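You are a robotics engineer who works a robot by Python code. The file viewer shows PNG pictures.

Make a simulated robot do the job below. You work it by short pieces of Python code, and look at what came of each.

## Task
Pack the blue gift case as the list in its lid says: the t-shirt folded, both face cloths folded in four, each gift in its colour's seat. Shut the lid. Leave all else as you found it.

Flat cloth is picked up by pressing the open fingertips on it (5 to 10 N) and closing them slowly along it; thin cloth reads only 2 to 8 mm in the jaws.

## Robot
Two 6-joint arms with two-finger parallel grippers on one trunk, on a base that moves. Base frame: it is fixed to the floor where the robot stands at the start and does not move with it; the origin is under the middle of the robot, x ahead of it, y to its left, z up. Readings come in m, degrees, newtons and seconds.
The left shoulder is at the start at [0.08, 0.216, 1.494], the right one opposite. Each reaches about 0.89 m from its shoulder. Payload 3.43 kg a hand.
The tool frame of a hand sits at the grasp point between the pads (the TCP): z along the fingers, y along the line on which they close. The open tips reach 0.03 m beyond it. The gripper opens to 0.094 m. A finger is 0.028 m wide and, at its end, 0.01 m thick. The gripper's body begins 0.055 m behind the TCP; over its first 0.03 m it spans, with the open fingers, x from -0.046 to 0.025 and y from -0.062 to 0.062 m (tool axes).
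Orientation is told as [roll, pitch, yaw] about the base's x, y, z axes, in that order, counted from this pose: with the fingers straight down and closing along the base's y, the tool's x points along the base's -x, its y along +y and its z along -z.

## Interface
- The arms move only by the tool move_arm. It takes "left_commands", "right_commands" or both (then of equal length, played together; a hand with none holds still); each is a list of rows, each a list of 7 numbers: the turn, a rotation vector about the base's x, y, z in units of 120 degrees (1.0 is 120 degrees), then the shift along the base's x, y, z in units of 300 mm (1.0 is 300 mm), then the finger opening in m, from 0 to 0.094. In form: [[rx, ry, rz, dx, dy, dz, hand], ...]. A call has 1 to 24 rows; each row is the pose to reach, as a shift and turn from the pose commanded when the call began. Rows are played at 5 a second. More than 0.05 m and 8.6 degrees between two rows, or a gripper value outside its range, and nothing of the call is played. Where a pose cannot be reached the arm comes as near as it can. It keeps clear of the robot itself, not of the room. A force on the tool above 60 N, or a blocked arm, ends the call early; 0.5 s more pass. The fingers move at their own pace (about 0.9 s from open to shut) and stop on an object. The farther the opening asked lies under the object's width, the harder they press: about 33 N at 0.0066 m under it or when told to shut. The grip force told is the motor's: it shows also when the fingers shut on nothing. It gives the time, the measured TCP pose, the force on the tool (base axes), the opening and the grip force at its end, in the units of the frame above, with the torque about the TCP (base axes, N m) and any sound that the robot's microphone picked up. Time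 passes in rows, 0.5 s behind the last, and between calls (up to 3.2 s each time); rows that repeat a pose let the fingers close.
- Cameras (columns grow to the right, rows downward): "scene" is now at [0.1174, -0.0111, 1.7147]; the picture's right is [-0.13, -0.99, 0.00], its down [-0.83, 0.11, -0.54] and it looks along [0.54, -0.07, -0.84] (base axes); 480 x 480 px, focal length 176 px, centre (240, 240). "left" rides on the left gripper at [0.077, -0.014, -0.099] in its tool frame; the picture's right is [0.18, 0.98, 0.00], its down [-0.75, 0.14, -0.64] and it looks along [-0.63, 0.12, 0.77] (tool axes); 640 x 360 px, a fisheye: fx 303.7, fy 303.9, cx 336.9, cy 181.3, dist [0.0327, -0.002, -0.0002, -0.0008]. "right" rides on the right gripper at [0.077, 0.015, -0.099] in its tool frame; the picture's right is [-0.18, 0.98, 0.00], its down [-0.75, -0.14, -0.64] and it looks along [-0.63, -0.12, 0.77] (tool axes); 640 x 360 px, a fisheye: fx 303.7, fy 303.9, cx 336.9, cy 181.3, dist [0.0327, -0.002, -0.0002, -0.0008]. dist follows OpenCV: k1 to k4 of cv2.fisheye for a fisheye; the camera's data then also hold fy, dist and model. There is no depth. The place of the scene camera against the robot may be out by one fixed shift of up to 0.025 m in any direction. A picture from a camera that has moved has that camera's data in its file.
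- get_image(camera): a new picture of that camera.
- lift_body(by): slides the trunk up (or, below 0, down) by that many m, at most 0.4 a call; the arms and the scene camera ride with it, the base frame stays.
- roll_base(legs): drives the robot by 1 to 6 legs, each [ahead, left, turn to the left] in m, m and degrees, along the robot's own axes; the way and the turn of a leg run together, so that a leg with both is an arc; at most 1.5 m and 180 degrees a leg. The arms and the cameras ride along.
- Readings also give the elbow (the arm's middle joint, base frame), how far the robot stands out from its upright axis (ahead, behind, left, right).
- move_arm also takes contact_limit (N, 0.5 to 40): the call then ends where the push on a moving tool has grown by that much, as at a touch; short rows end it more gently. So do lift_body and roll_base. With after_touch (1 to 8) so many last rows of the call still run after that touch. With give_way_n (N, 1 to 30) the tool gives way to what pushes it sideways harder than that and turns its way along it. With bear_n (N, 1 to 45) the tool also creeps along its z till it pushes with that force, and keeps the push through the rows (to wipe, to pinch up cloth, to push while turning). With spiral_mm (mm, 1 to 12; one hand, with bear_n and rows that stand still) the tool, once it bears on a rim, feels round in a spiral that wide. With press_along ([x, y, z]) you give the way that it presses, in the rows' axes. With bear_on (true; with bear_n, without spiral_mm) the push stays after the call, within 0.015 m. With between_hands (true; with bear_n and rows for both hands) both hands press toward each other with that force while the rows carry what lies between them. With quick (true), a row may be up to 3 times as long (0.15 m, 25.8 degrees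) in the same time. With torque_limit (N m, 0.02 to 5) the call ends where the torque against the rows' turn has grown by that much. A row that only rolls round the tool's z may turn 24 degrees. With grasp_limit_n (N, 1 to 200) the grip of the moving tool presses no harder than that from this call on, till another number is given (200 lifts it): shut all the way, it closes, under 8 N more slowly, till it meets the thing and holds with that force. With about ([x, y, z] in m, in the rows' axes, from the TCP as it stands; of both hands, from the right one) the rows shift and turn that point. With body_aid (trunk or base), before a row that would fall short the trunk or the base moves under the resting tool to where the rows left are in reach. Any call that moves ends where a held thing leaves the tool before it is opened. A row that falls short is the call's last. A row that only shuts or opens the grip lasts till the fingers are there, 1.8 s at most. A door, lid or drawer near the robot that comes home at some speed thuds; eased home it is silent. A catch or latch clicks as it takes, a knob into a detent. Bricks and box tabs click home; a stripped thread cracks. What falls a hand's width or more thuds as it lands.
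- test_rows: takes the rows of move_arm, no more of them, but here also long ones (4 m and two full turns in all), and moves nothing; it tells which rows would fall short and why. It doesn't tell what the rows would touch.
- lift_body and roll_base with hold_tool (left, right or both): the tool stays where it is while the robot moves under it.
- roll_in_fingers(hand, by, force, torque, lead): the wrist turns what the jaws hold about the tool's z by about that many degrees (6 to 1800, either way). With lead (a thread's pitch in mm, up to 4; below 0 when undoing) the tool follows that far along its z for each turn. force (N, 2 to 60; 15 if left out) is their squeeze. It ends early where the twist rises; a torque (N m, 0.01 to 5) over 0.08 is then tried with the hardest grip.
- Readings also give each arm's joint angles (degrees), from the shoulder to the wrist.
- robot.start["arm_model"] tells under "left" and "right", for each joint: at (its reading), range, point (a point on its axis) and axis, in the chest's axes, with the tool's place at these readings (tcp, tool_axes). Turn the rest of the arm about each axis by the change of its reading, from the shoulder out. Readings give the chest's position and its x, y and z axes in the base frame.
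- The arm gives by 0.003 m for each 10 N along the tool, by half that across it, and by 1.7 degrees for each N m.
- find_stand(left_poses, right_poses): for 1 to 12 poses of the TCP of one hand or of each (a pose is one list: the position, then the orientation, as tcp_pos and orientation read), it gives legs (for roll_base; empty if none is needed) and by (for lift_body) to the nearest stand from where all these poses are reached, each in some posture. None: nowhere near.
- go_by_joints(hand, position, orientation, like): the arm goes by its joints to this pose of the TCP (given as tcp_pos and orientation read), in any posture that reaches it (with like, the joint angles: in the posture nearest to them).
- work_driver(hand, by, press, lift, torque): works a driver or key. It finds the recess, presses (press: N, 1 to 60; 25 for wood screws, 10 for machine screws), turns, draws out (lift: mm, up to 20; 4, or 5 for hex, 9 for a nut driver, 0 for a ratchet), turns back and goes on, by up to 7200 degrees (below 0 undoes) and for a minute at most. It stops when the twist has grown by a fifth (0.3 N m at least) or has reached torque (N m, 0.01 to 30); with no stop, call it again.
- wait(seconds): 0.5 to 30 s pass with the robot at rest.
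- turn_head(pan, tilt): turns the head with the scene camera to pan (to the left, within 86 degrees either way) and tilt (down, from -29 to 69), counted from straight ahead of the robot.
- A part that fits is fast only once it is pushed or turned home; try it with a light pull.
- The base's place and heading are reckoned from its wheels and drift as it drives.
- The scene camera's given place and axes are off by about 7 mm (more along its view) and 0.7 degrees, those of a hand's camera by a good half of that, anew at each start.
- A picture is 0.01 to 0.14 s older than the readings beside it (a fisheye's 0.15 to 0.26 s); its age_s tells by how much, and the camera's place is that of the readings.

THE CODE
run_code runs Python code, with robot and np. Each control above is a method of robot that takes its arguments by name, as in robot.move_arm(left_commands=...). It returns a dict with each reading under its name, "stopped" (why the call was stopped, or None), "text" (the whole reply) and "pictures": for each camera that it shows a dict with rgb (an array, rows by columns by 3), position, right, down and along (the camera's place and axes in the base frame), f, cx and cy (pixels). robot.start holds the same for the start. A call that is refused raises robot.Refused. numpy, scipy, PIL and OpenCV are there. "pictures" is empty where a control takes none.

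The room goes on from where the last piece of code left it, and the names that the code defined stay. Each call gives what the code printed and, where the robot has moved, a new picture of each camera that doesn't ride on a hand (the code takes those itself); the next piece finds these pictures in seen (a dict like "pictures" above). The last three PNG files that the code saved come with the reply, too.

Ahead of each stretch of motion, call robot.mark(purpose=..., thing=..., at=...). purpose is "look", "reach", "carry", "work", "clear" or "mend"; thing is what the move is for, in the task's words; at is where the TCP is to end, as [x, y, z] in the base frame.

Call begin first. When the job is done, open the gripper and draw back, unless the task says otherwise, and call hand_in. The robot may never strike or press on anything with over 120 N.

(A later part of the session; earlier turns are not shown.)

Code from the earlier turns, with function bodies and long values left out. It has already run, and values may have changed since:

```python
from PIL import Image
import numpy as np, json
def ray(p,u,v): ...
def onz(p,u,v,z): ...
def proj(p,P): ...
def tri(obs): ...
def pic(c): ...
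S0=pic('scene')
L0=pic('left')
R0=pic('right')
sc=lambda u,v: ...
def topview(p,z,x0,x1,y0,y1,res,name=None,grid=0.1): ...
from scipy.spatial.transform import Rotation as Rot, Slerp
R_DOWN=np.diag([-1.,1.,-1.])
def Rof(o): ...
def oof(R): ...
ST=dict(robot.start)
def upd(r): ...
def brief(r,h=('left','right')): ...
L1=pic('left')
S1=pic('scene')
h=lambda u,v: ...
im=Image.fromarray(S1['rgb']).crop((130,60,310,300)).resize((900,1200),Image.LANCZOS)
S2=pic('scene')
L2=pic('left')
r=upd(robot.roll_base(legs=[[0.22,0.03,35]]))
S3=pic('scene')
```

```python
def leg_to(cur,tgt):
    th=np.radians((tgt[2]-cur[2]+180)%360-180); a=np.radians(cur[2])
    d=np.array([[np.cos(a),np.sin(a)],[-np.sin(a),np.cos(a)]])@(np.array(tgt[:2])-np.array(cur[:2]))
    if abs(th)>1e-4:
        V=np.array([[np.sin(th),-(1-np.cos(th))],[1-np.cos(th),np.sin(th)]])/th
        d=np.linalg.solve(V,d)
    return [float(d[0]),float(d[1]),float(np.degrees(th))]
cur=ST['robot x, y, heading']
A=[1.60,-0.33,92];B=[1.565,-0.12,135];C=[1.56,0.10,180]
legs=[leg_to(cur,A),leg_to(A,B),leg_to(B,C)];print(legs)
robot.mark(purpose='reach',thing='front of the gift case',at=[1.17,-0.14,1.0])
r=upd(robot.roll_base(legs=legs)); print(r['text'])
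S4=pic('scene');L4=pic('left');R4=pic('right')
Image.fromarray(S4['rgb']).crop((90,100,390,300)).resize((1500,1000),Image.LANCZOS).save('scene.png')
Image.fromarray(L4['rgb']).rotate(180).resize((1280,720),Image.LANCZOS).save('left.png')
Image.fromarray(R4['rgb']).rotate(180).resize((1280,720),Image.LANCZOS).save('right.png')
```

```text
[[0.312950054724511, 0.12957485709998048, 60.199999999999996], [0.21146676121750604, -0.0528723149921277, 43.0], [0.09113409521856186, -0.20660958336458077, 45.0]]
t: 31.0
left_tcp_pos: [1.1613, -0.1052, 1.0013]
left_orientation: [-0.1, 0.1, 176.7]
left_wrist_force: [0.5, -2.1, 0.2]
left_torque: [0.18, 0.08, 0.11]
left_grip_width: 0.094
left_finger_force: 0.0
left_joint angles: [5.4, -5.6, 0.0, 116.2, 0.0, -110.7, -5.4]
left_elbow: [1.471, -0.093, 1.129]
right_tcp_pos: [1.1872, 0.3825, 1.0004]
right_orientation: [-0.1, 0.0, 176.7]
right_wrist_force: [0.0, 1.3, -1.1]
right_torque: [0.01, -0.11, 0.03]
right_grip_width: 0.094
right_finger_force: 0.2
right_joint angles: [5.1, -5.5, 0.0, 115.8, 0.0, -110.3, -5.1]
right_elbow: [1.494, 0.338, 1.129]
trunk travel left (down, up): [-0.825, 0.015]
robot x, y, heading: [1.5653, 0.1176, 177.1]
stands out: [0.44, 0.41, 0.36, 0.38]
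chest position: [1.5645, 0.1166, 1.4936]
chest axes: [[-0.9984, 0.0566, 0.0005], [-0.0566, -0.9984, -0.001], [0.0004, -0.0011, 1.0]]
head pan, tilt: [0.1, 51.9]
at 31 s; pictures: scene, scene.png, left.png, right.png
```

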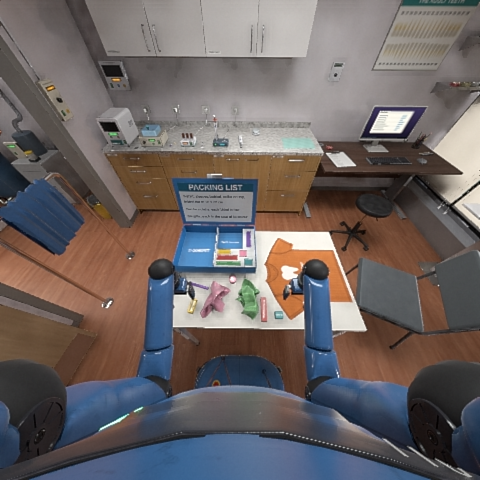

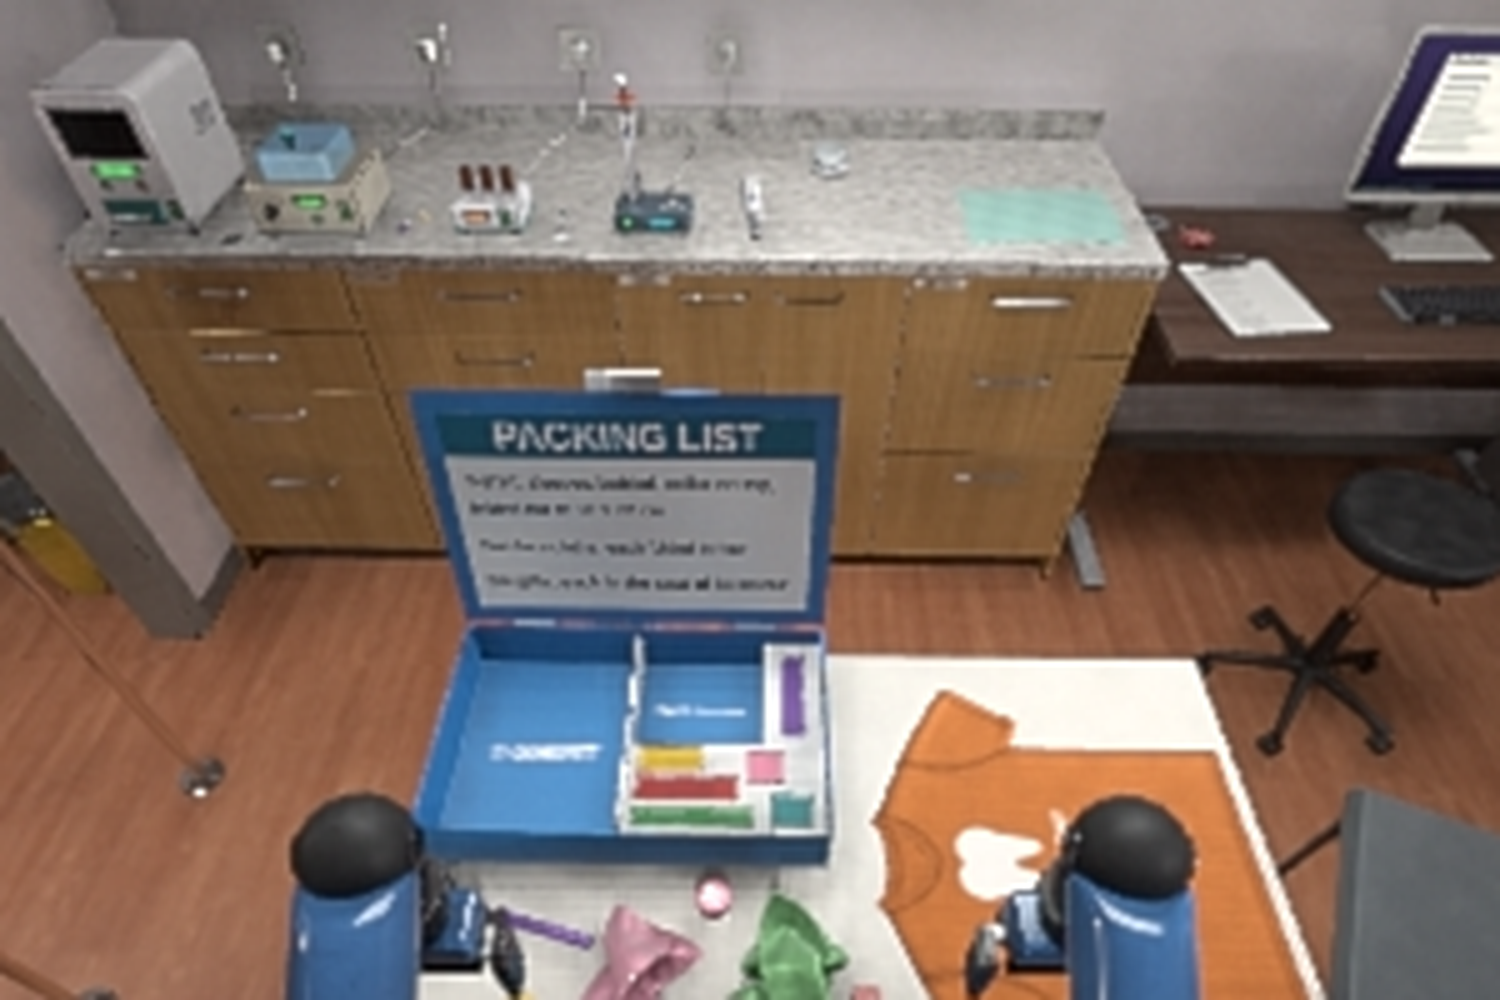

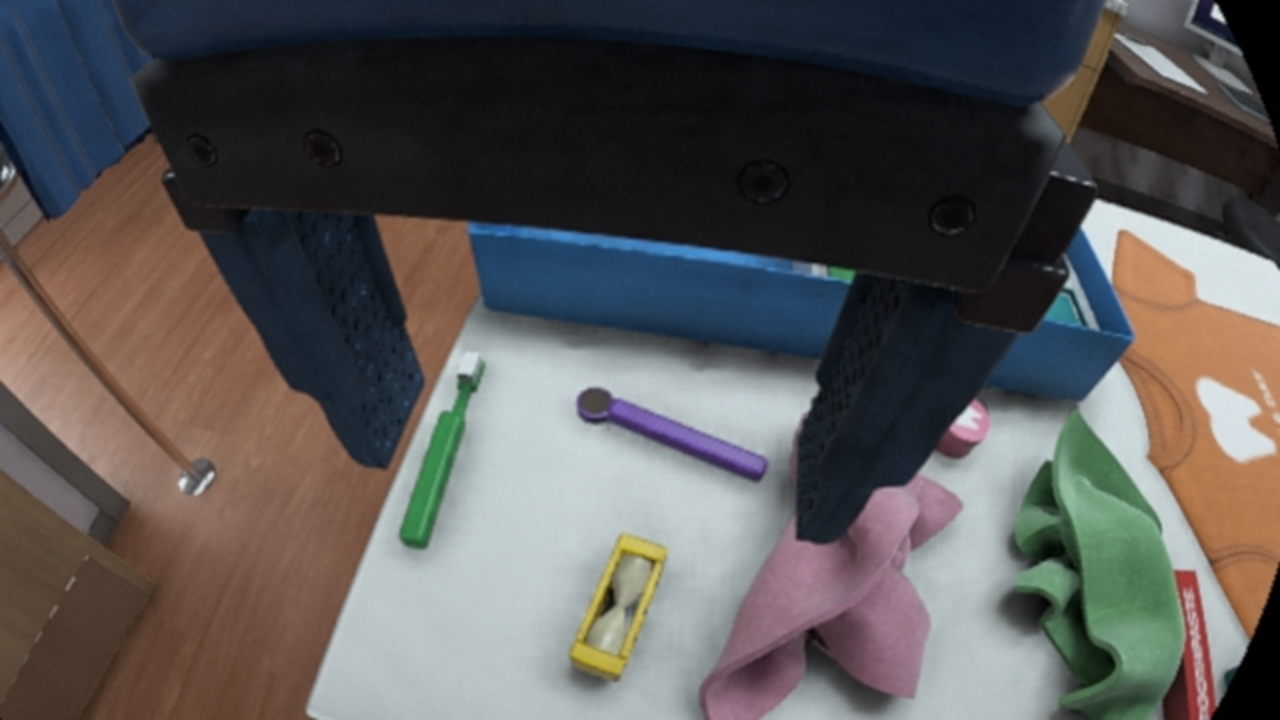

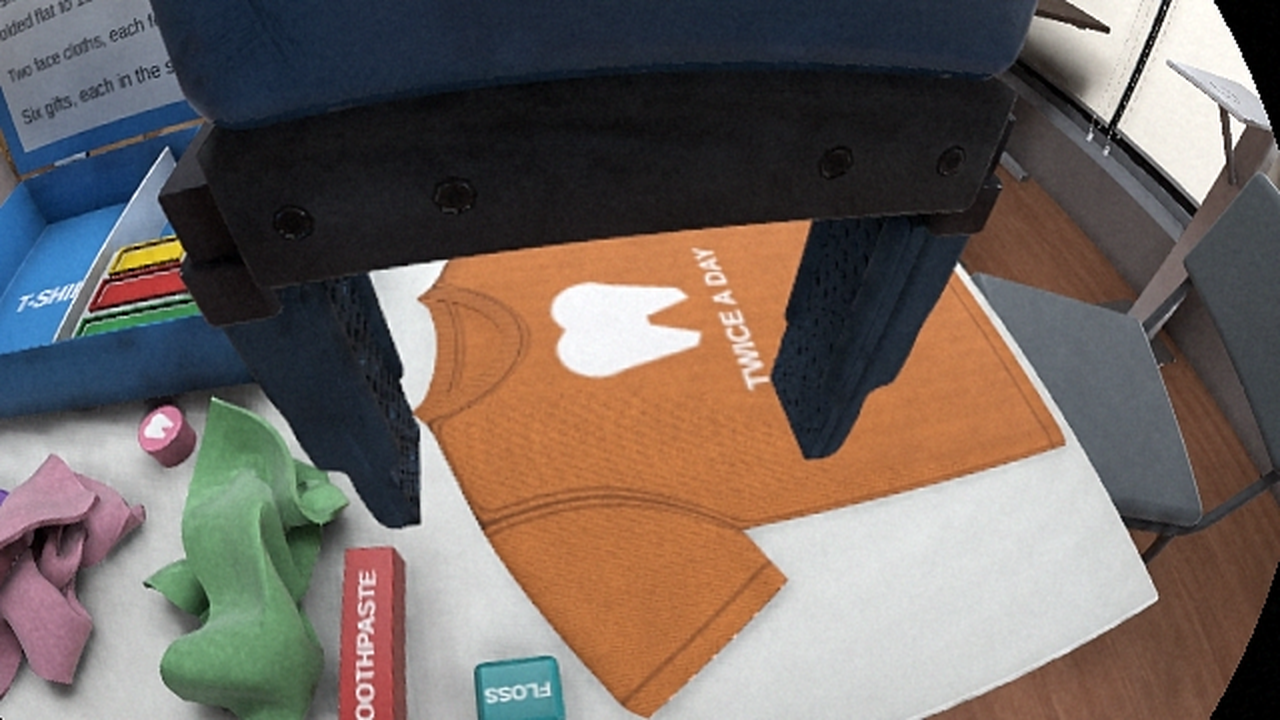

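```python
lib=r'''
# work frame W: X away from the robot (0 near the table's front edge), Y to the left, z up
FL=np.diag([-1.,-1.,1.]); OFF=np.array([1.2,0,0])
def W2B(P): return np.asarray(P,float)@FL+OFF
def B2W(P): return (np.asarray(P,float)-OFF)@FL
def RW(yaw=0,pitch=0,roll=0):
    # tool axes in W: fingers down, then tipped forward by pitch (tips ahead), rolled, then yawed
    return Rot.from_euler('z',yaw,degrees=True).as_matrix()@Rot.from_euler('y',-pitch,degrees=True).as_matrix()@Rot.from_euler('x',roll,degrees=True).as_matrix()@R_DOWN
def picW(c):
    p=dict(pic(c)); return toW(p)
def toW(p):
    p=dict(p); p['position']=B2W(p['position'])
    for k in('right','down','along'): p[k]=FL@np.array(p[k])
    return p
def meas(h): return B2W(ST[h+'_tcp_pos']),FL@Rof(ST[h+'_orientation'])
CMD={}
def sync(hs=('left','right')):
    for h in hs:
        p,R=meas(h); g=CMD[h][2] if h in CMD else 0.094
        CMD[h]=(p,R,g)
def state(r=None,hs=('left','right')):
    if r is not None: print('t',r.get('t'),'stopped:',r.get('stopped'),[l for l in r['text'].split('\n') if 'sound' in l.lower() or 'short' in l.lower() or 'heard' in l.lower()])
    for h in hs:
        p,R=meas(h); e=Rot.from_matrix(R@R_DOWN.T).as_euler('xyz',degrees=True)
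        print(' ',h,p.round(4),'yaw %.1f pitch %.1f roll %.1f'%(e[2],-e[1],e[0]),'F',(FL@np.array(ST[h+'_wrist_force'])).round(1),'w',ST[h+'_grip_width'],'ff',ST[h+'_finger_force'],'q',ST[h+'_joint angles'])
def torows(h,poses,start=None):
    p0,R0,_=start or CMD[h]; rows=[]
    for p,R,g in poses:
        rv=FL@Rot.from_matrix(R@R0.T).as_rotvec()
        rows.append([float(x) for x in (*(np.degrees(rv)/120),*(FL@(np.array(p)-p0)/0.3),g)])
    return rows
def path(start,keys,n=None,step=0.04,ang=7.5,smooth=True,ease=True):
    K=[start]+list(keys); P=np.array([k[0] for k in K],float); Rs=Rot.from_matrix(np.array([k[1] for k in K])); G=np.array([k[2] for k in K],float)
    d=np.maximum(np.linalg.norm(np.diff(P,axis=0),axis=1)/step,np.degrees((Rs[1:]*Rs[:-1].inv()).magnitude())/ang)+1e-3
    s=np.r_[0,np.cumsum(d)]
    from scipy.interpolate import PchipInterpolator
    f=PchipInterpolator(s,P) if smooth and len(K)>2 else (lambda t:np.stack([np.interp(t,s,P[:,i]) for i in range(3)],-1))
    sl=Slerp(s,Rs); m=n or max(1,int(np.ceil(s[-1])))
    while True:
        u=np.linspace(0,1,m+1)
        if ease and m>3: u=0.7*u+0.3*(3*u**2-2*u**3)
        t=np.clip(u*s[-1],0,s[-1]); pp=f(t); rr=sl(t)
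        if n or (np.linalg.norm(np.diff(pp,axis=0),axis=1).max()<0.049 and np.degrees((rr[1:]*rr[:-1].inv()).magnitude()).max()<8.4): break
        m+=1
    return [(pp[i],rr[i].as_matrix(),float(np.interp(t[i],s,G))) for i in range(1,m+1)]
def both(kl,kr,**kw):
    n=max(len(path(CMD['left'],kl,**kw)),len(path(CMD['right'],kr,**kw)))
    return path(CMD['left'],kl,n=n,**kw),path(CMD['right'],kr,n=n,**kw)
def test(left=None,right=None):
    a={}
    for h,ps in(('left',left),('right',right)):
        if ps is not None:
            if len(ps)>24: ps=[ps[i] for i in np.linspace(0,len(ps)-1,24).round().astype(int)]
            a[h+'_commands']=torows(h,ps)
    return robot.test_rows(**a)['text']
def play(left=None,right=None,quiet=False,**kw):
    n=len(left if left is not None else right); k=int(np.ceil(n/24)); cuts=np.linspace(0,n,k+1).round().astype(int)
    for i0,i1 in zip(cuts[:-1],cuts[1:]):
        a={h+'_commands':torows(h,ps[i0:i1]) for h,ps in(('left',left),('right',right)) if ps is not None}
        r=upd(robot.move_arm(**a,**kw))
        for h,ps in(('left',left),('right',right)):
            if ps is not None:
                CMD[h]=(np.array(ps[i1-1][0],float),ps[i1-1][1],ps[i1-1][2])
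                if r['stopped'] or 'bear_n' in kw or 'give_way_n' in kw or np.linalg.norm(meas(h)[0]-CMD[h][0])>0.008: sync([h])
        if r['stopped']: break
    if not quiet: state(r,[h for h,ps in(('left',left),('right',right)) if ps is not None])
    return r
def mark(purpose,thing,P): robot.mark(purpose=purpose,thing=thing,at=[float(x) for x in W2B(P).round(3)])
def show(p,name,scale=2,crop=None):
    im=Image.fromarray(p['rgb'])
    if p.get('model')=='fisheye': im=im.rotate(180)
    if crop: im=im.crop(crop)
    im.resize((int(im.width*scale),int(im.height*scale)),Image.LANCZOS).save(name)
def hp(u,v,scale=2,o=(0,0)): return 640-(o[0]+u/scale)-0.5,360-(o[1]+v/scale)-0.5
'''
exec(lib); open('lib.py','w').write(lib)
sync(); state()
S4w,L4w,R4w=toW(S4),toW(L4),toW(R4)
tgt=np.array([0.17,0.05,1.02])
ps=path(CMD['left'],[(tgt,RW(-3,50),0.094)])
print(len(ps),test(left=ps))
mark('look','list in the lid',tgt)
r=play(left=ps)
L5=picW('left'); show(L5,'left.png')
```

```text
left [0.0387 0.1052 1.0013] yaw -3.3 pitch -0.1 roll -0.1 F [-0.5  2.1  0.2] w 0.094 ff 0.0 q [5.4, -5.6, 0.0, 116.2, 0.0, -110.7, -5.4]
  right [ 0.0128 -0.3825  1.0004] yaw -3.3 pitch -0.0 roll -0.1 F [ 0.  -1.3 -1.1] w 0.094 ff 0.2 q [5.1, -5.5, 0.0, 115.8, 0.0, -110.3, -5.1]
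7 every row is in reach
t 33.6 stopped: None []
  left [0.1705 0.0498 1.0184] yaw -3.2 pitch 49.8 roll 0.3 F [-1.5  0.3  0.1] w 0.094 ff 0.1 q [-3.7, -10.7, 0.0, 111.0, -4.2, -50.6, 5.1]
at 34 s; pictures: scene, left.png
```

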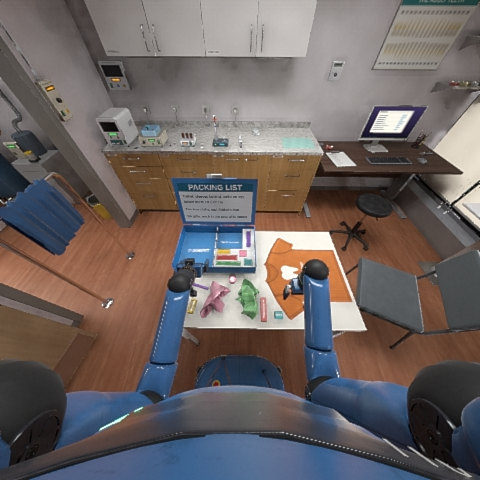

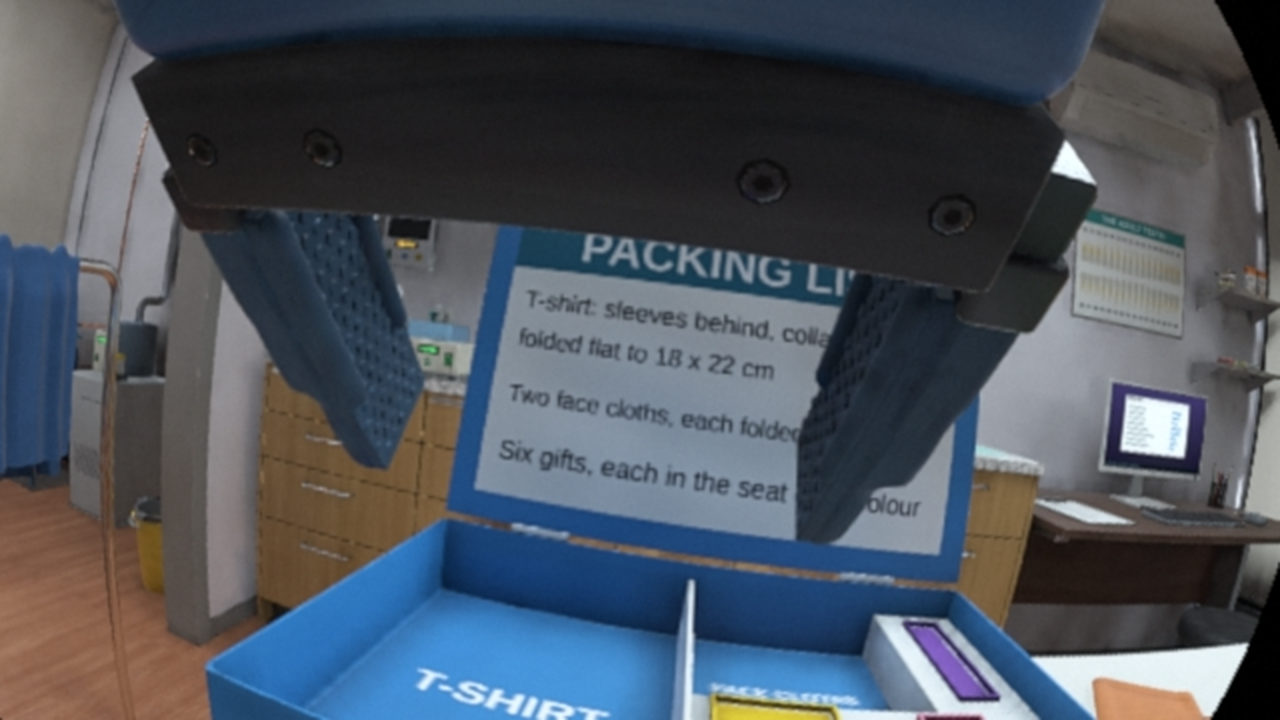

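```python
print('case FL top',tri([(L5,*hp(207,668)),(L4w,*hp(469,224))]))
print('sleeve',tri([(L5,*hp(1093,680)),(L4w,*hp(1120,232))]))
print('green tip',tri([(R4w,*hp(212,399)),(L4w,*hp(1077,411))]))
print('tp corner',tri([(R4w,*hp(392,547)),(L4w,*hp(1195,572))]))
print('tooth notch',tri([(R4w,*hp(700,340)),(L4w,*hp(1272,452))]))
print('hinge R',tri([(L5,*hp(512,528)),(R4w,*hp(55,163))]))
ZT=0.79
a=topview(R4w,ZT,-0.05,0.7,-0.8,0.35,0.001,'a.png',0.05)
b=topview(S4w,ZT,-0.05,0.7,-0.8,0.35,0.001,'b.png',0.05)
L0w=toW(L0)
c=topview(L0w,ZT,0.15,0.7,-0.8,0.35,0.001,'c.png',0.05)
```

```text
case FL top (array([0.2619, 0.2244, 0.8519]), array([0.006, 0.006]))
sleeve (array([ 0.5722, -0.5295,  0.7284]), array([0.0025, 0.0025]))
green tip (array([ 0.1708, -0.18  ,  0.8403]), array([0.0004, 0.0004]))
tp corner (array([ 0.0712, -0.2836,  0.809 ]), array([0.002, 0.002]))
tooth notch (array([ 0.1856, -0.4934,  0.789 ]), array([0.0013, 0.0013]))
hinge R (array([0.5706, 0.1386, 0.8553]), array([0.0039, 0.0039]))
at 34 s; pictures: a.png, b.png, c.png
```

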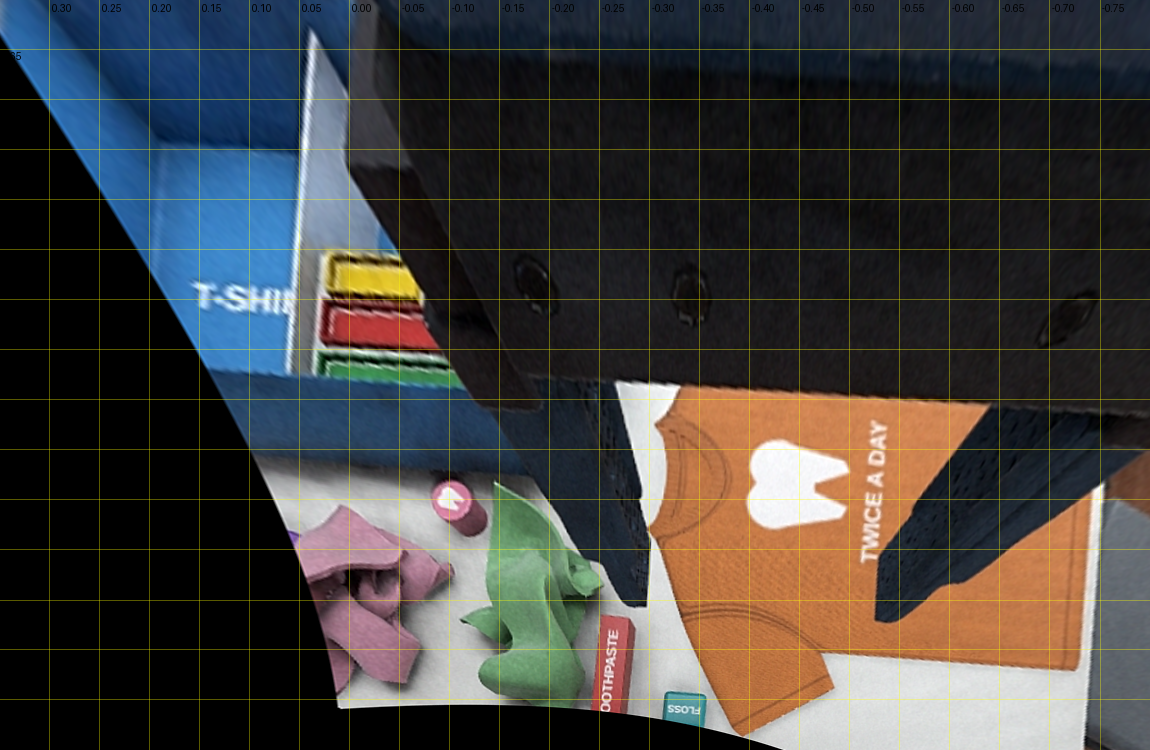

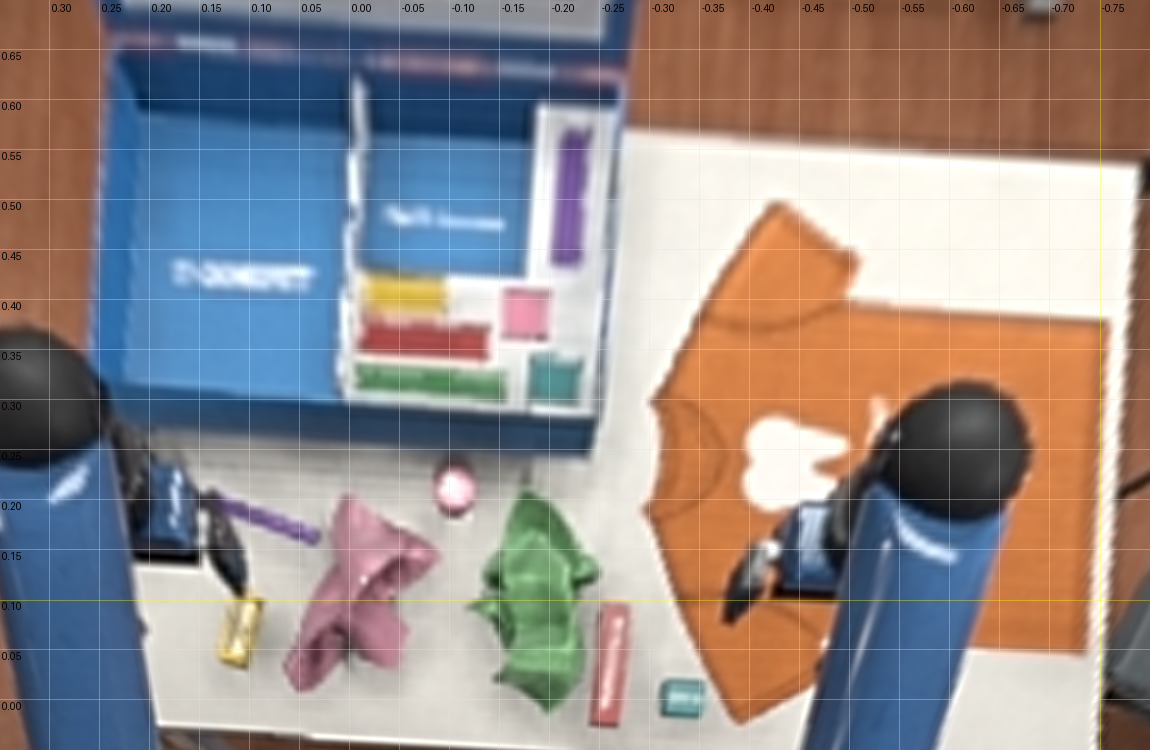

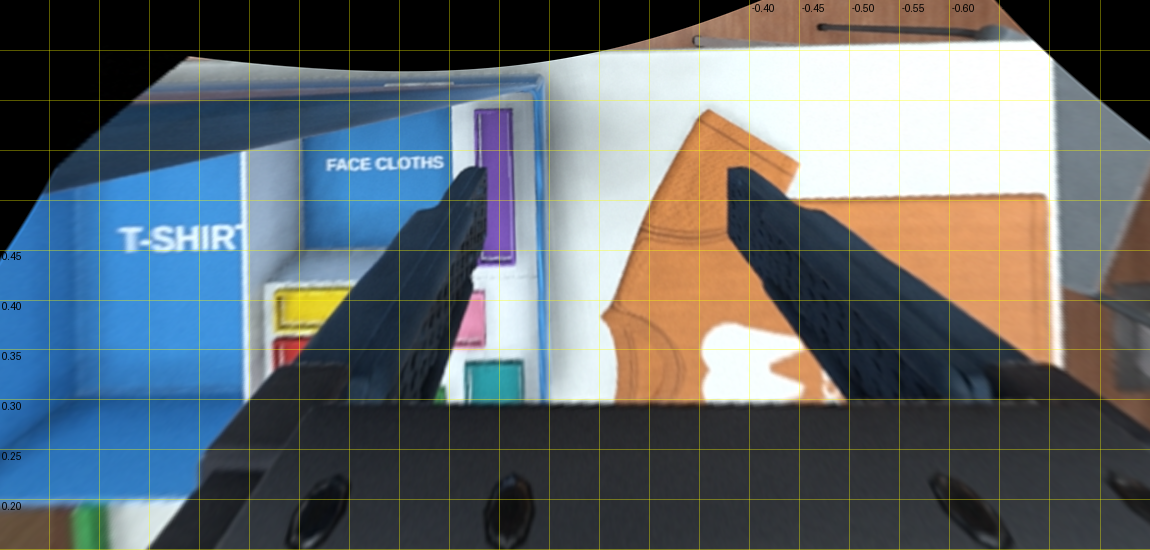

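```python
from scipy.optimize import least_squares
# table frame: front edge X=0, right edge Y=-0.75
cB=onz(R4,*hp(1157,600),0.79); print(cB)
def setframe(theta,PB,PW):
    global FL,OFF,FRAME
    FL=Rot.from_euler('z',theta,degrees=True).as_matrix().T   # base -> W
    OFF=np.array(PB,float)-FL.T@np.array(PW,float); OFF[2]=0; FRAME=theta
def W2B(P): return np.asarray(P,float)@FL+OFF
def B2W(P): return (np.asarray(P,float)-OFF)@FL.T
def torows(h,poses,start=None):
    p0,R0,_=start or CMD[h]; rows=[]
    for p,R,g in poses:
        rv=FL.T@Rot.from_matrix(R@R0.T).as_rotvec()
        rows.append([float(x) for x in (*(np.degrees(rv)/120),*(FL.T@(np.array(p)-p0)/0.3),g)])
    return rows
setframe(180-3.9,cB,[0,-0.75,0.79]); sync(); state()
def basepose():
    c=B2W(ST['chest position']); a=FL@np.array(ST['chest axes'][0]); return c[0],c[1],np.degrees(np.arctan2(a[1],a[0])),c[2]
print('base',basepose())
S4w,L4w,R4w=toW(S4),toW(L4),toW(R4)
for n,uv in dict(neckN=(412,414),neckF=(417,298),sleeveN=(647,717),sleeveN2=(788,579),pitN=(742,528),hemN=(1065,445),seamN=(482,528),corner=(1157,600)).items(): print(n,onz(R4w,*hp(*uv),0.792).round(4))
print('front left corner',onz(L4w,*hp(307,713),0.79).round(4), 'case FL bottom',onz(L4w,*hp(483,309),0.79).round(4),'case FR bottom',onz(L4w,*hp(1081,402),0.79).round(4))
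Image.fromarray(S4['rgb']).crop((150,210,375,345)).resize((1575,945),Image.BICUBIC).save('scene.png')
```

```text
[1.29944009 0.72541775 0.79      ]
  left [0.2166 0.0418 1.0184] yaw 0.7 pitch 49.8 roll 0.3 F [-1.5  0.2  0.1] w 0.094 ff 0.1 q [-3.7, -10.7, 0.0, 111.0, -4.2, -50.6, 5.1]
  right [ 0.0891 -0.4015  1.    ] yaw 0.6 pitch -0.0 roll 0.0 F [-0.1 -1.3 -0.7] w 0.094 ff 0.0 q [5.1, -5.5, 0.0, 115.8, 0.0, -110.3, -5.1]
base (np.float64(-0.3050478218724541), np.float64(-0.162168916120122), np.float64(0.6210137411455967), np.float64(1.4936))
neckN [ 0.2393 -0.3038  0.792 ]
neckF [ 0.3449 -0.3043  0.792 ]
sleeveN [ 0.0409 -0.4124  0.792 ]
sleeveN2 [ 0.0952 -0.501   0.792 ]
pitN [ 0.1299 -0.4848  0.792 ]
hemN [ 0.1279 -0.7373  0.792 ]
seamN [ 0.1553 -0.3438  0.792 ]
corner [ 1.000e-04 -7.476e-01  7.920e-01]
front left corner [-0.0024  0.2259  0.79  ] case FL bottom [0.286  0.2179 0.79  ] case FR bottom [ 0.2856 -0.2448  0.79  ]
at 34 s; pictures: scene.png
```

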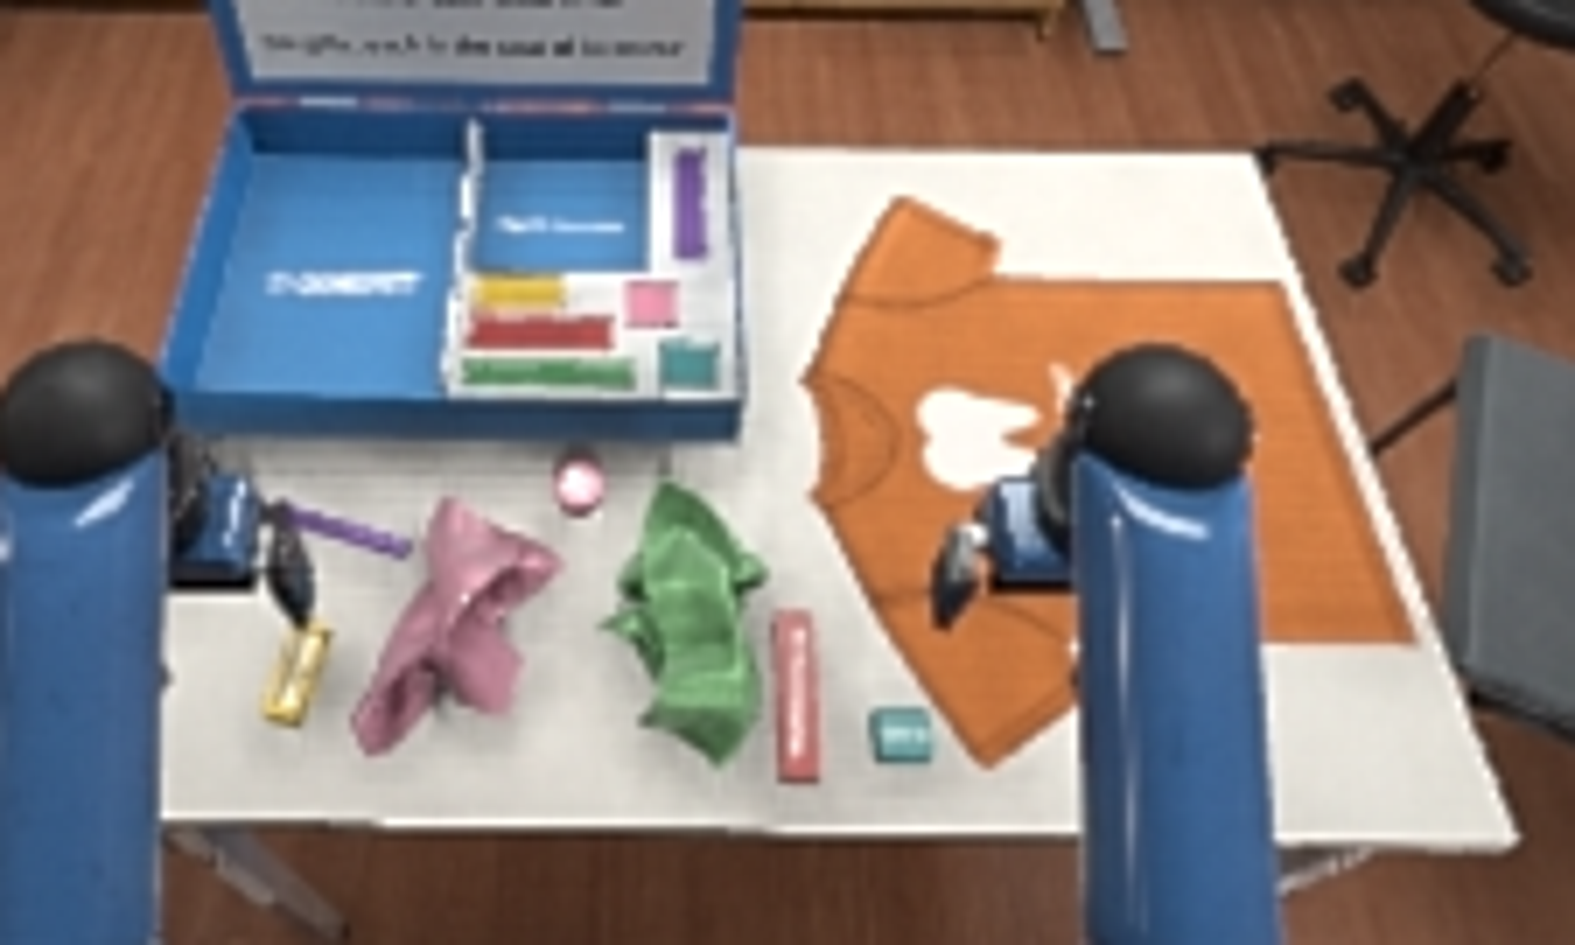

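```python
CAL={'scene':np.zeros(6),'left':np.zeros(6),'right':np.zeros(6)}
def cal(p,c):
    p=dict(p); M=np.stack([p['right'],p['down'],p['along']],1)
    p['position']=np.array(p['position'])+M@c[:3]; M=M@Rot.from_rotvec(c[3:]).as_matrix()
    p['right'],p['down'],p['along']=M.T; return p
s7=lambda u,v:(150+u/7-0.5,210+v/7-0.5)
pl=B2W([1.1613,-0.1052,1.0013]); pr=B2W([1.1872,0.3825,1.0004])
cor=[([0.2393,-0.3038,0.792],(812,497)),([0.3449,-0.3043,0.792],(802,380)),([0.0409,-0.4124,0.792],(989,770)),([0.1279,-0.7373,0.792],(1418,645)),([0,-0.75,0.79],(1519,836)),([0.2856,-0.2448,0.79],(738,441)),
 (pl+[0,-0.05,-0.03],(305,622)),(pr+[0,0.05,-0.03],(942,628)),(tri([(R4w,*hp(161,427)),(L4w,*hp(962,420))])[0],(578,484)),(onz(L4w,*hp(644,547),0.815),(312,630))]
def res(c):
    p=cal(S4w,c); return np.r_[np.concatenate([proj(p,P)-s7(*uv) for P,uv in cor]),c[:3]/0.02,c[3:]/0.015]
o=least_squares(res,np.zeros(6)); print(o.x.round(4),o.fun.round(1)); CAL['scene']=o.x
def picW(c): return cal(toW(pic(c)),CAL[c])
S5=picW('scene')
topview(S5,0.792,-0.05,0.7,-0.8,0.35,0.001,'b.png',0.05)

kin=r'''
L1_,L2_,LT_=0.3643,0.3198,0.205
def ik(h,P,R,base,flip=False):
    bx,by,bh,bz=base; Rb=Rot.from_euler('z',bh,degrees=True).as_matrix(); sg=1 if h=='left' else -1
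    sh=np.array([bx,by,bz])+Rb@np.array([0.0797,sg*0.2156,0]); w=np.array(P)-LT_*R[:,2]
    d=Rb.T@(w-sh); az=np.arctan2(d[1],d[0]); r=np.hypot(d[0],d[1]); D=np.hypot(r,d[2])
    Dc=np.clip(D,0.05,L1_+L2_-1e-5)
    a=np.arccos((L1_**2+Dc**2-L2_**2)/(2*L1_*Dc)); b=np.arccos((L2_**2+Dc**2-L1_**2)/(2*L2_*Dc)); ph=np.arctan2(r,-d[2])
    up=ph-a; fo=ph+b+np.radians(6.63); q2=np.degrees(up)-5.84; q4=np.degrees(fo)-q2
    Rz=Rb@Rot.from_rotvec([0,0,az]).as_matrix()
    el=sh+Rz@np.array([np.sin(up),0,-np.cos(up)])*L1_
    F=Rz@Rot.from_rotvec([0,-fo,0]).as_matrix()@R_DOWN
    e=Rot.from_matrix(F.T@R).as_euler('ZYZ',degrees=True)
    wrap=lambda x:(x+180)%360-180
    # two wrist branches
    c=[(wrap(e[0]),e[1],wrap(e[2])),(wrap(e[0]+180),-e[1],wrap(e[2]+180))]
    c.sort(key=lambda t:abs(t[0])); q5,q6,q7=c[1 if flip else 0]
    return dict(q=np.array([sg*np.degrees(az),q2,q4,q5,-abs(q6) if not flip else abs(q6),q7]),D=D,sh=sh,el=el,w=w)
def viol(k):
    q=k['q']; return max((k['D']-0.675)*400,abs(q[0])-104,-63-q[1],q[2]-145,abs(q[4])-113,abs(q[5])-168)
def spheres(h,P,R,k):
    S=[(k['sh']+(k['el']-k['sh'])*t,0.06) for t in np.linspace(0.3,1,5)]+[(k['el']+(k['w']-k['el'])*t,0.05) for t in np.linspace(0.15,1,8)]
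    sg=-1 if h=='left' else 1
    for q,r in [((0,0,-0.15),0.04),((0,0,-0.11),0.04),((-0.01,0.035,-0.075),0.035),((-0.01,-0.035,-0.075),0.035),((0.075,sg*0.014,-0.11),0.028),((0.04,0,-0.12),0.025),((0,0,-0.03),0.025),((0,0,0.01),0.016)]:
        S.append((np.array(P)+R@np.array(q),r))
    return np.array([s[0] for s in S]),np.array([s[1] for s in S])
def gap(pl,pr,base):
    kl=ik('left',pl[0],pl[1],base);kr=ik('right',pr[0],pr[1],base)
    a,ra=spheres('left',pl[0],pl[1],kl);b,rb=spheres('right',pr[0],pr[1],kr)
    return (np.linalg.norm(a[:,None]-b[None],axis=2)-ra[:,None]-rb[None]).min(),kl,kr
def check(left=None,right=None,base=None,every=0):
    base=base or basepose(); n=len(left or right); worst=[-99,-99,9]
    for i in range(n):
        pl=left[i] if left else CMD['left']; pr=right[i] if right else CMD['right']
        g,kl,kr=gap(pl,pr,base); worst=[max(worst[0],viol(kl)),max(worst[1],viol(kr)),min(worst[2],g)]
        if every and (i%every==0 or i==n-1): print(i,np.round(pl[0],2),kl['q'].round(0),round(kl['D'],3),'|',np.round(pr[0],2),kr['q'].round(0),round(kr['D'],3),'gap %.3f'%g,'el z %.2f %.2f'%(kl['el'][2],kr['el'][2]))
    print('worst violation L %.1f R %.1f, gap %.3f'%tuple(worst)); return worst
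'''
exec(kin)
for h_ in('left','right'): print(ik(h_,*meas(h_),basepose())['q'].round(1),ST[h_+'_joint angles'])
```

```text
[ 0.0127 -0.0014  0.0205 -0.0204 -0.0059  0.0077] [ 0.5  0.4  0.6  0.3  0.8 -0.1  0.2  0.2 -1.5  0.5  0.1  0.9 -0.7 -0.5
  0.4 -2.3  0.8  0.4 -0.7  0.9  0.6 -0.1  1.  -1.4 -0.4  0.5]
[ -3.7 -10.7 111.    4.1 -50.6  -5.1] [-3.7, -10.7, 0.0, 111.0, -4.2, -50.6, 5.1]
[   5.1   -5.5  115.8    0.  -110.3   -5.1] [5.1, -5.5, 0.0, 115.8, 0.0, -110.3, -5.1]
at 34 s; pictures: b.png
```

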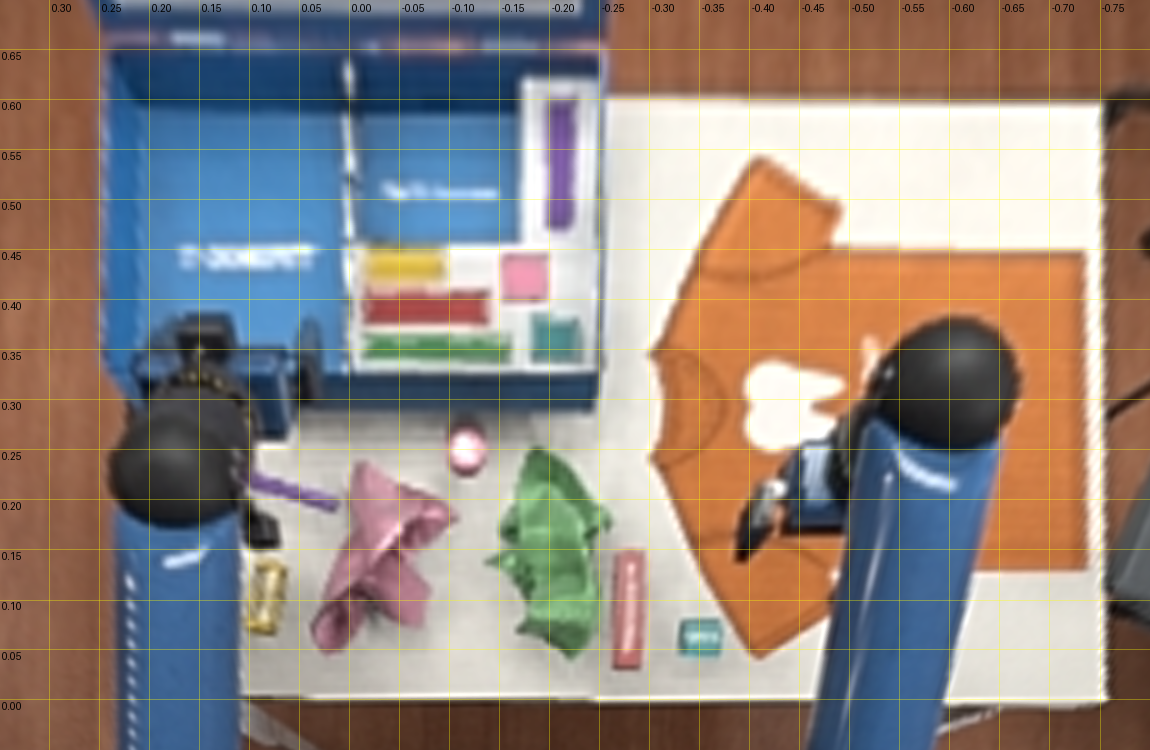

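```python
ZT=0.79
def RT(yaw=0,pitch=0,roll=0):
    # yaw about the fingers first, then tips ahead (pitch, about W's Y), then tips to the left (roll, about W's X)
    return Rot.from_euler('x',roll,degrees=True).as_matrix()@Rot.from_euler('y',-pitch,degrees=True).as_matrix()@Rot.from_euler('z',yaw,degrees=True).as_matrix()@R_DOWN
def tip(P,R,g=0.0): return (np.array(P,float)-0.03*R[:,2],R,g)
# step 1
key=[(0.376,0.0,0),(0.385,0.12,22),(0.44,0.27,45),(0.53,0.37,55),(0.47,0.31,52),(0.3,0.15,42),(0.13,0.01,30)]
for bz in(1.37,1.26):
    base=(-0.255,-0.47,0,bz)
    l=[tip((x,-0.337,ZT+z),RT(-90,p)) for x,z,p in key]; r_=[tip((x,-0.718,ZT+z),RT(90,p)) for x,z,p in key]
    check(l,r_,base,1)
# step 3 search
import itertools
best=[]
for bh in(-70,-55,-40,-25,0,25,40,55):
  for bx in(-0.2,-0.27):
    for by in np.arange(-0.9,-0.05,0.07):
      if np.hypot(bx-0.035,by+0.715)<0.38: continue
      for bz in(1.28,1.42):
        for far in('left','right'):
          for pn,pf in((0,0),(20,0),(35,0)):
            sc_=9
            for y,z in((-0.35,0),(-0.53,0.17),(-0.70,0.01)):
              F=tip((0.28,y,ZT+z),RT(180,pf+0)); N=tip((0.15,y,ZT+z),RT(0,pn))
              g,kl,kr=gap(*((F,N) if far=='left' else (N,F)),(bx,by,bh,bz))
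              vl=max((kl['D']-0.675)*400,abs(kl['q'][0])-104,(kr['D']-0.675)*400,abs(kr['q'][0])-104)
              if z<0.1: vl=max(vl,abs(kl['q'][4])-113,abs(kr['q'][4])-113)
              sc_=min(sc_,g,-vl/400+0.02)
              if sc_<-0.03: break
            best.append((round(sc_,3),bh,bx,round(by,2),bz,far,pn))
best.sort(reverse=True)
for pn in(0,20,35): print([b for b in best if b[-1]==pn][:5])
```

```text
0 [ 0.38 -0.34  0.82] [ -9.  37.  46.   0. -83.  81.] 0.656 | [ 0.38 -0.72  0.82] [  3.  35.  48.   0. -84. -93.] 0.651 gap 0.281 el z 1.10 1.10
1 [ 0.37 -0.34  0.94] [-10.  22.  89.   4. -89.  81.] 0.537 | [ 0.37 -0.72  0.94] [  4.  21.  91.   1. -90. -94.] 0.532 gap 0.280 el z 1.05 1.04
2 [ 0.42 -0.34  1.08] [-10.  25. 104.   7. -84.  82.] 0.479 | [ 0.42 -0.72  1.08] [  4.  24. 105.   3. -84. -93.] 0.473 gap 0.281 el z 1.06 1.05
3 [ 0.51 -0.34  1.18] [ -9.  39.  92.   8. -77.  83.] 0.525 | [ 0.51 -0.72  1.18] [  4.  38.  94.   3. -77. -93.] 0.519 gap 0.281 el z 1.11 1.11
4 [ 0.45 -0.34  1.12] [-10.  28. 103.   8. -79.  82.] 0.484 | [ 0.45 -0.72  1.12] [  4.  27. 104.   3. -79. -93.] 0.478 gap 0.281 el z 1.07 1.06
5 [ 0.28 -0.34  0.96] [-15.  -2. 118.  10. -75.  77.] 0.416 | [ 0.28 -0.72  0.96] [  6.  -3. 119.   4. -75. -95.] 0.409 gap 0.279 el z 1.01 1.01
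6 [ 0.12 -0.34  0.83] [-24. -24. 117.  13. -66.  64.] 0.42 | [ 0.12 -0.72  0.83] [  10.  -26.  119.    5.  -63. -101.] 0.413 gap 0.276 el z 1.02 1.03
worst violation L -7.8 R -9.5, gap 0.276
0 [ 0.38 -0.34  0.82] [  -9.   35.   68.    0. -104.   81.] 0.605 | [ 0.38 -0.72  0.82] [   3.   34.   70.    0. -104.  -93.] 0.6 gap 0.281 el z 0.99 0.98
1 [ 0.37 -0.34  0.94] [ -10.   29.   99.    4. -107.   82.] 0.497 | [ 0.37 -0.72  0.94] [   4.   28.  101.    2. -107.  -93.] 0.491 gap 0.281 el z 0.96 0.96
2 [ 0.42 -0.34  1.08] [ -10.   36.  109.    7. -100.   84.] 0.458 | [ 0.42 -0.72  1.08] [   4.   35.  110.    3. -100.  -92.] 0.452 gap 0.281 el z 0.99 0.99
3 [ 0.51 -0.34  1.18] [ -9.  51.  94.   7. -90.  85.] 0.521 | [ 0.51 -0.72  1.18] [  4.  50.  95.   3. -90. -92.] 0.515 gap 0.281 el z 1.06 1.06
4 [ 0.45 -0.34  1.12] [-10.  39. 106.   8. -94.  84.] 0.468 | [ 0.45 -0.72  1.12] [  4.  39. 108.   3. -95. -92.] 0.462 gap 0.281 el z 1.00 1.00
5 [ 0.28 -0.34  0.96] [-15.   8. 129.  10. -96.  80.] 0.359 | [ 0.28 -0.72  0.96] [  6.   7. 131.   4. -96. -94.] 0.351 gap 0.280 el z 0.91 0.90
6 [ 0.12 -0.34  0.83] [-24. -22. 136.  12. -86.  68.] 0.328 | [ 0.12 -0.72  0.83] [ 10. -25. 137.   5. -83. -99.] 0.32 gap 0.276 el z 0.91 0.91
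worst violation L -6.5 R -6.1, gap 0.276
[(np.float64(-0.01), -55, -0.2, np.float64(-0.2), 1.28, 'left', 0), (np.float64(-0.016), -40, -0.2, np.float64(-0.27), 1.28, 'left', 0), (np.float64(-0.019), -25, -0.2, np.float64(-0.27), 1.28, 'left', 0), (np.float64(-0.021), -55, -0.27, np.float64(-0.2), 1.28, 'left', 0), (np.float64(-0.022), -70, -0.2, np.float64(-0.13), 1.28, 'left', 0)]
[(np.float64(0.012), -40, -0.2, np.float64(-0.27), 1.28, 'left', 20), (np.float64(0.012), -55, -0.2, np.float64(-0.2), 1.28, 'left', 20), (np.float64(0.012), -70, -0.2, np.float64(-0.13), 1.28, 'left', 20), (np.float64(0.005), -55, -0.2, np.float64(-0.27), 1.42, 'left', 20), (np.float64(0.004), -70, -0.2, np.float64(-0.2), 1.28, 'left', 20)]
[(np.float64(0.023), -40, -0.2, np.float64(-0.34), 1.42, 'left', 35), (np.float64(0.022), -55, -0.2, np.float64(-0.27), 1.42, 'left', 35), (np.float64(0.017), -70, -0.2, np.float64(-0.2), 1.42, 'left', 35), (np.float64(0.013), -25, -0.2, np.float64(-0.34), 1.28, 'left', 35), (np.float64(0.012), -40, -0.2, np.float64(-0.27), 1.28, 'left', 35)]
at 34 s; pictures: none, as the robot has not moved
```

```python
def drive(tgt,**kw):
    b=basepose(); lg=leg_to(b[:3],tgt); r=upd(robot.roll_base(legs=[lg],**kw)); sync(); print('leg',np.round(lg,3),r['stopped'],'base',np.round(basepose(),3),r['stands out']); return r
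def lift(z,**kw):
    r=upd(robot.lift_body(by=float(z-basepose()[3]),**kw)); sync(); print(r['stopped'],'base',np.round(basepose(),3)); return r
mark('reach','t-shirt',[0.376,-0.337,0.90])
drive([-0.255,-0.47,0])
S6=picW('scene');L6=picW('left');R6=picW('right')
topview(S6,0.792,-0.05,0.7,-0.8,0.35,0.001,'b.png',0.05)
show(L6,'left.png',1.5); show(R6,'right.png',1.5)
```

```text
leg [ 0.048 -0.308 -0.621] None base [-0.252 -0.473  0.076  1.494] [0.56, 0.41, 0.38, 0.37]
at 36 s; pictures: scene, b.png, left.png, right.png
```

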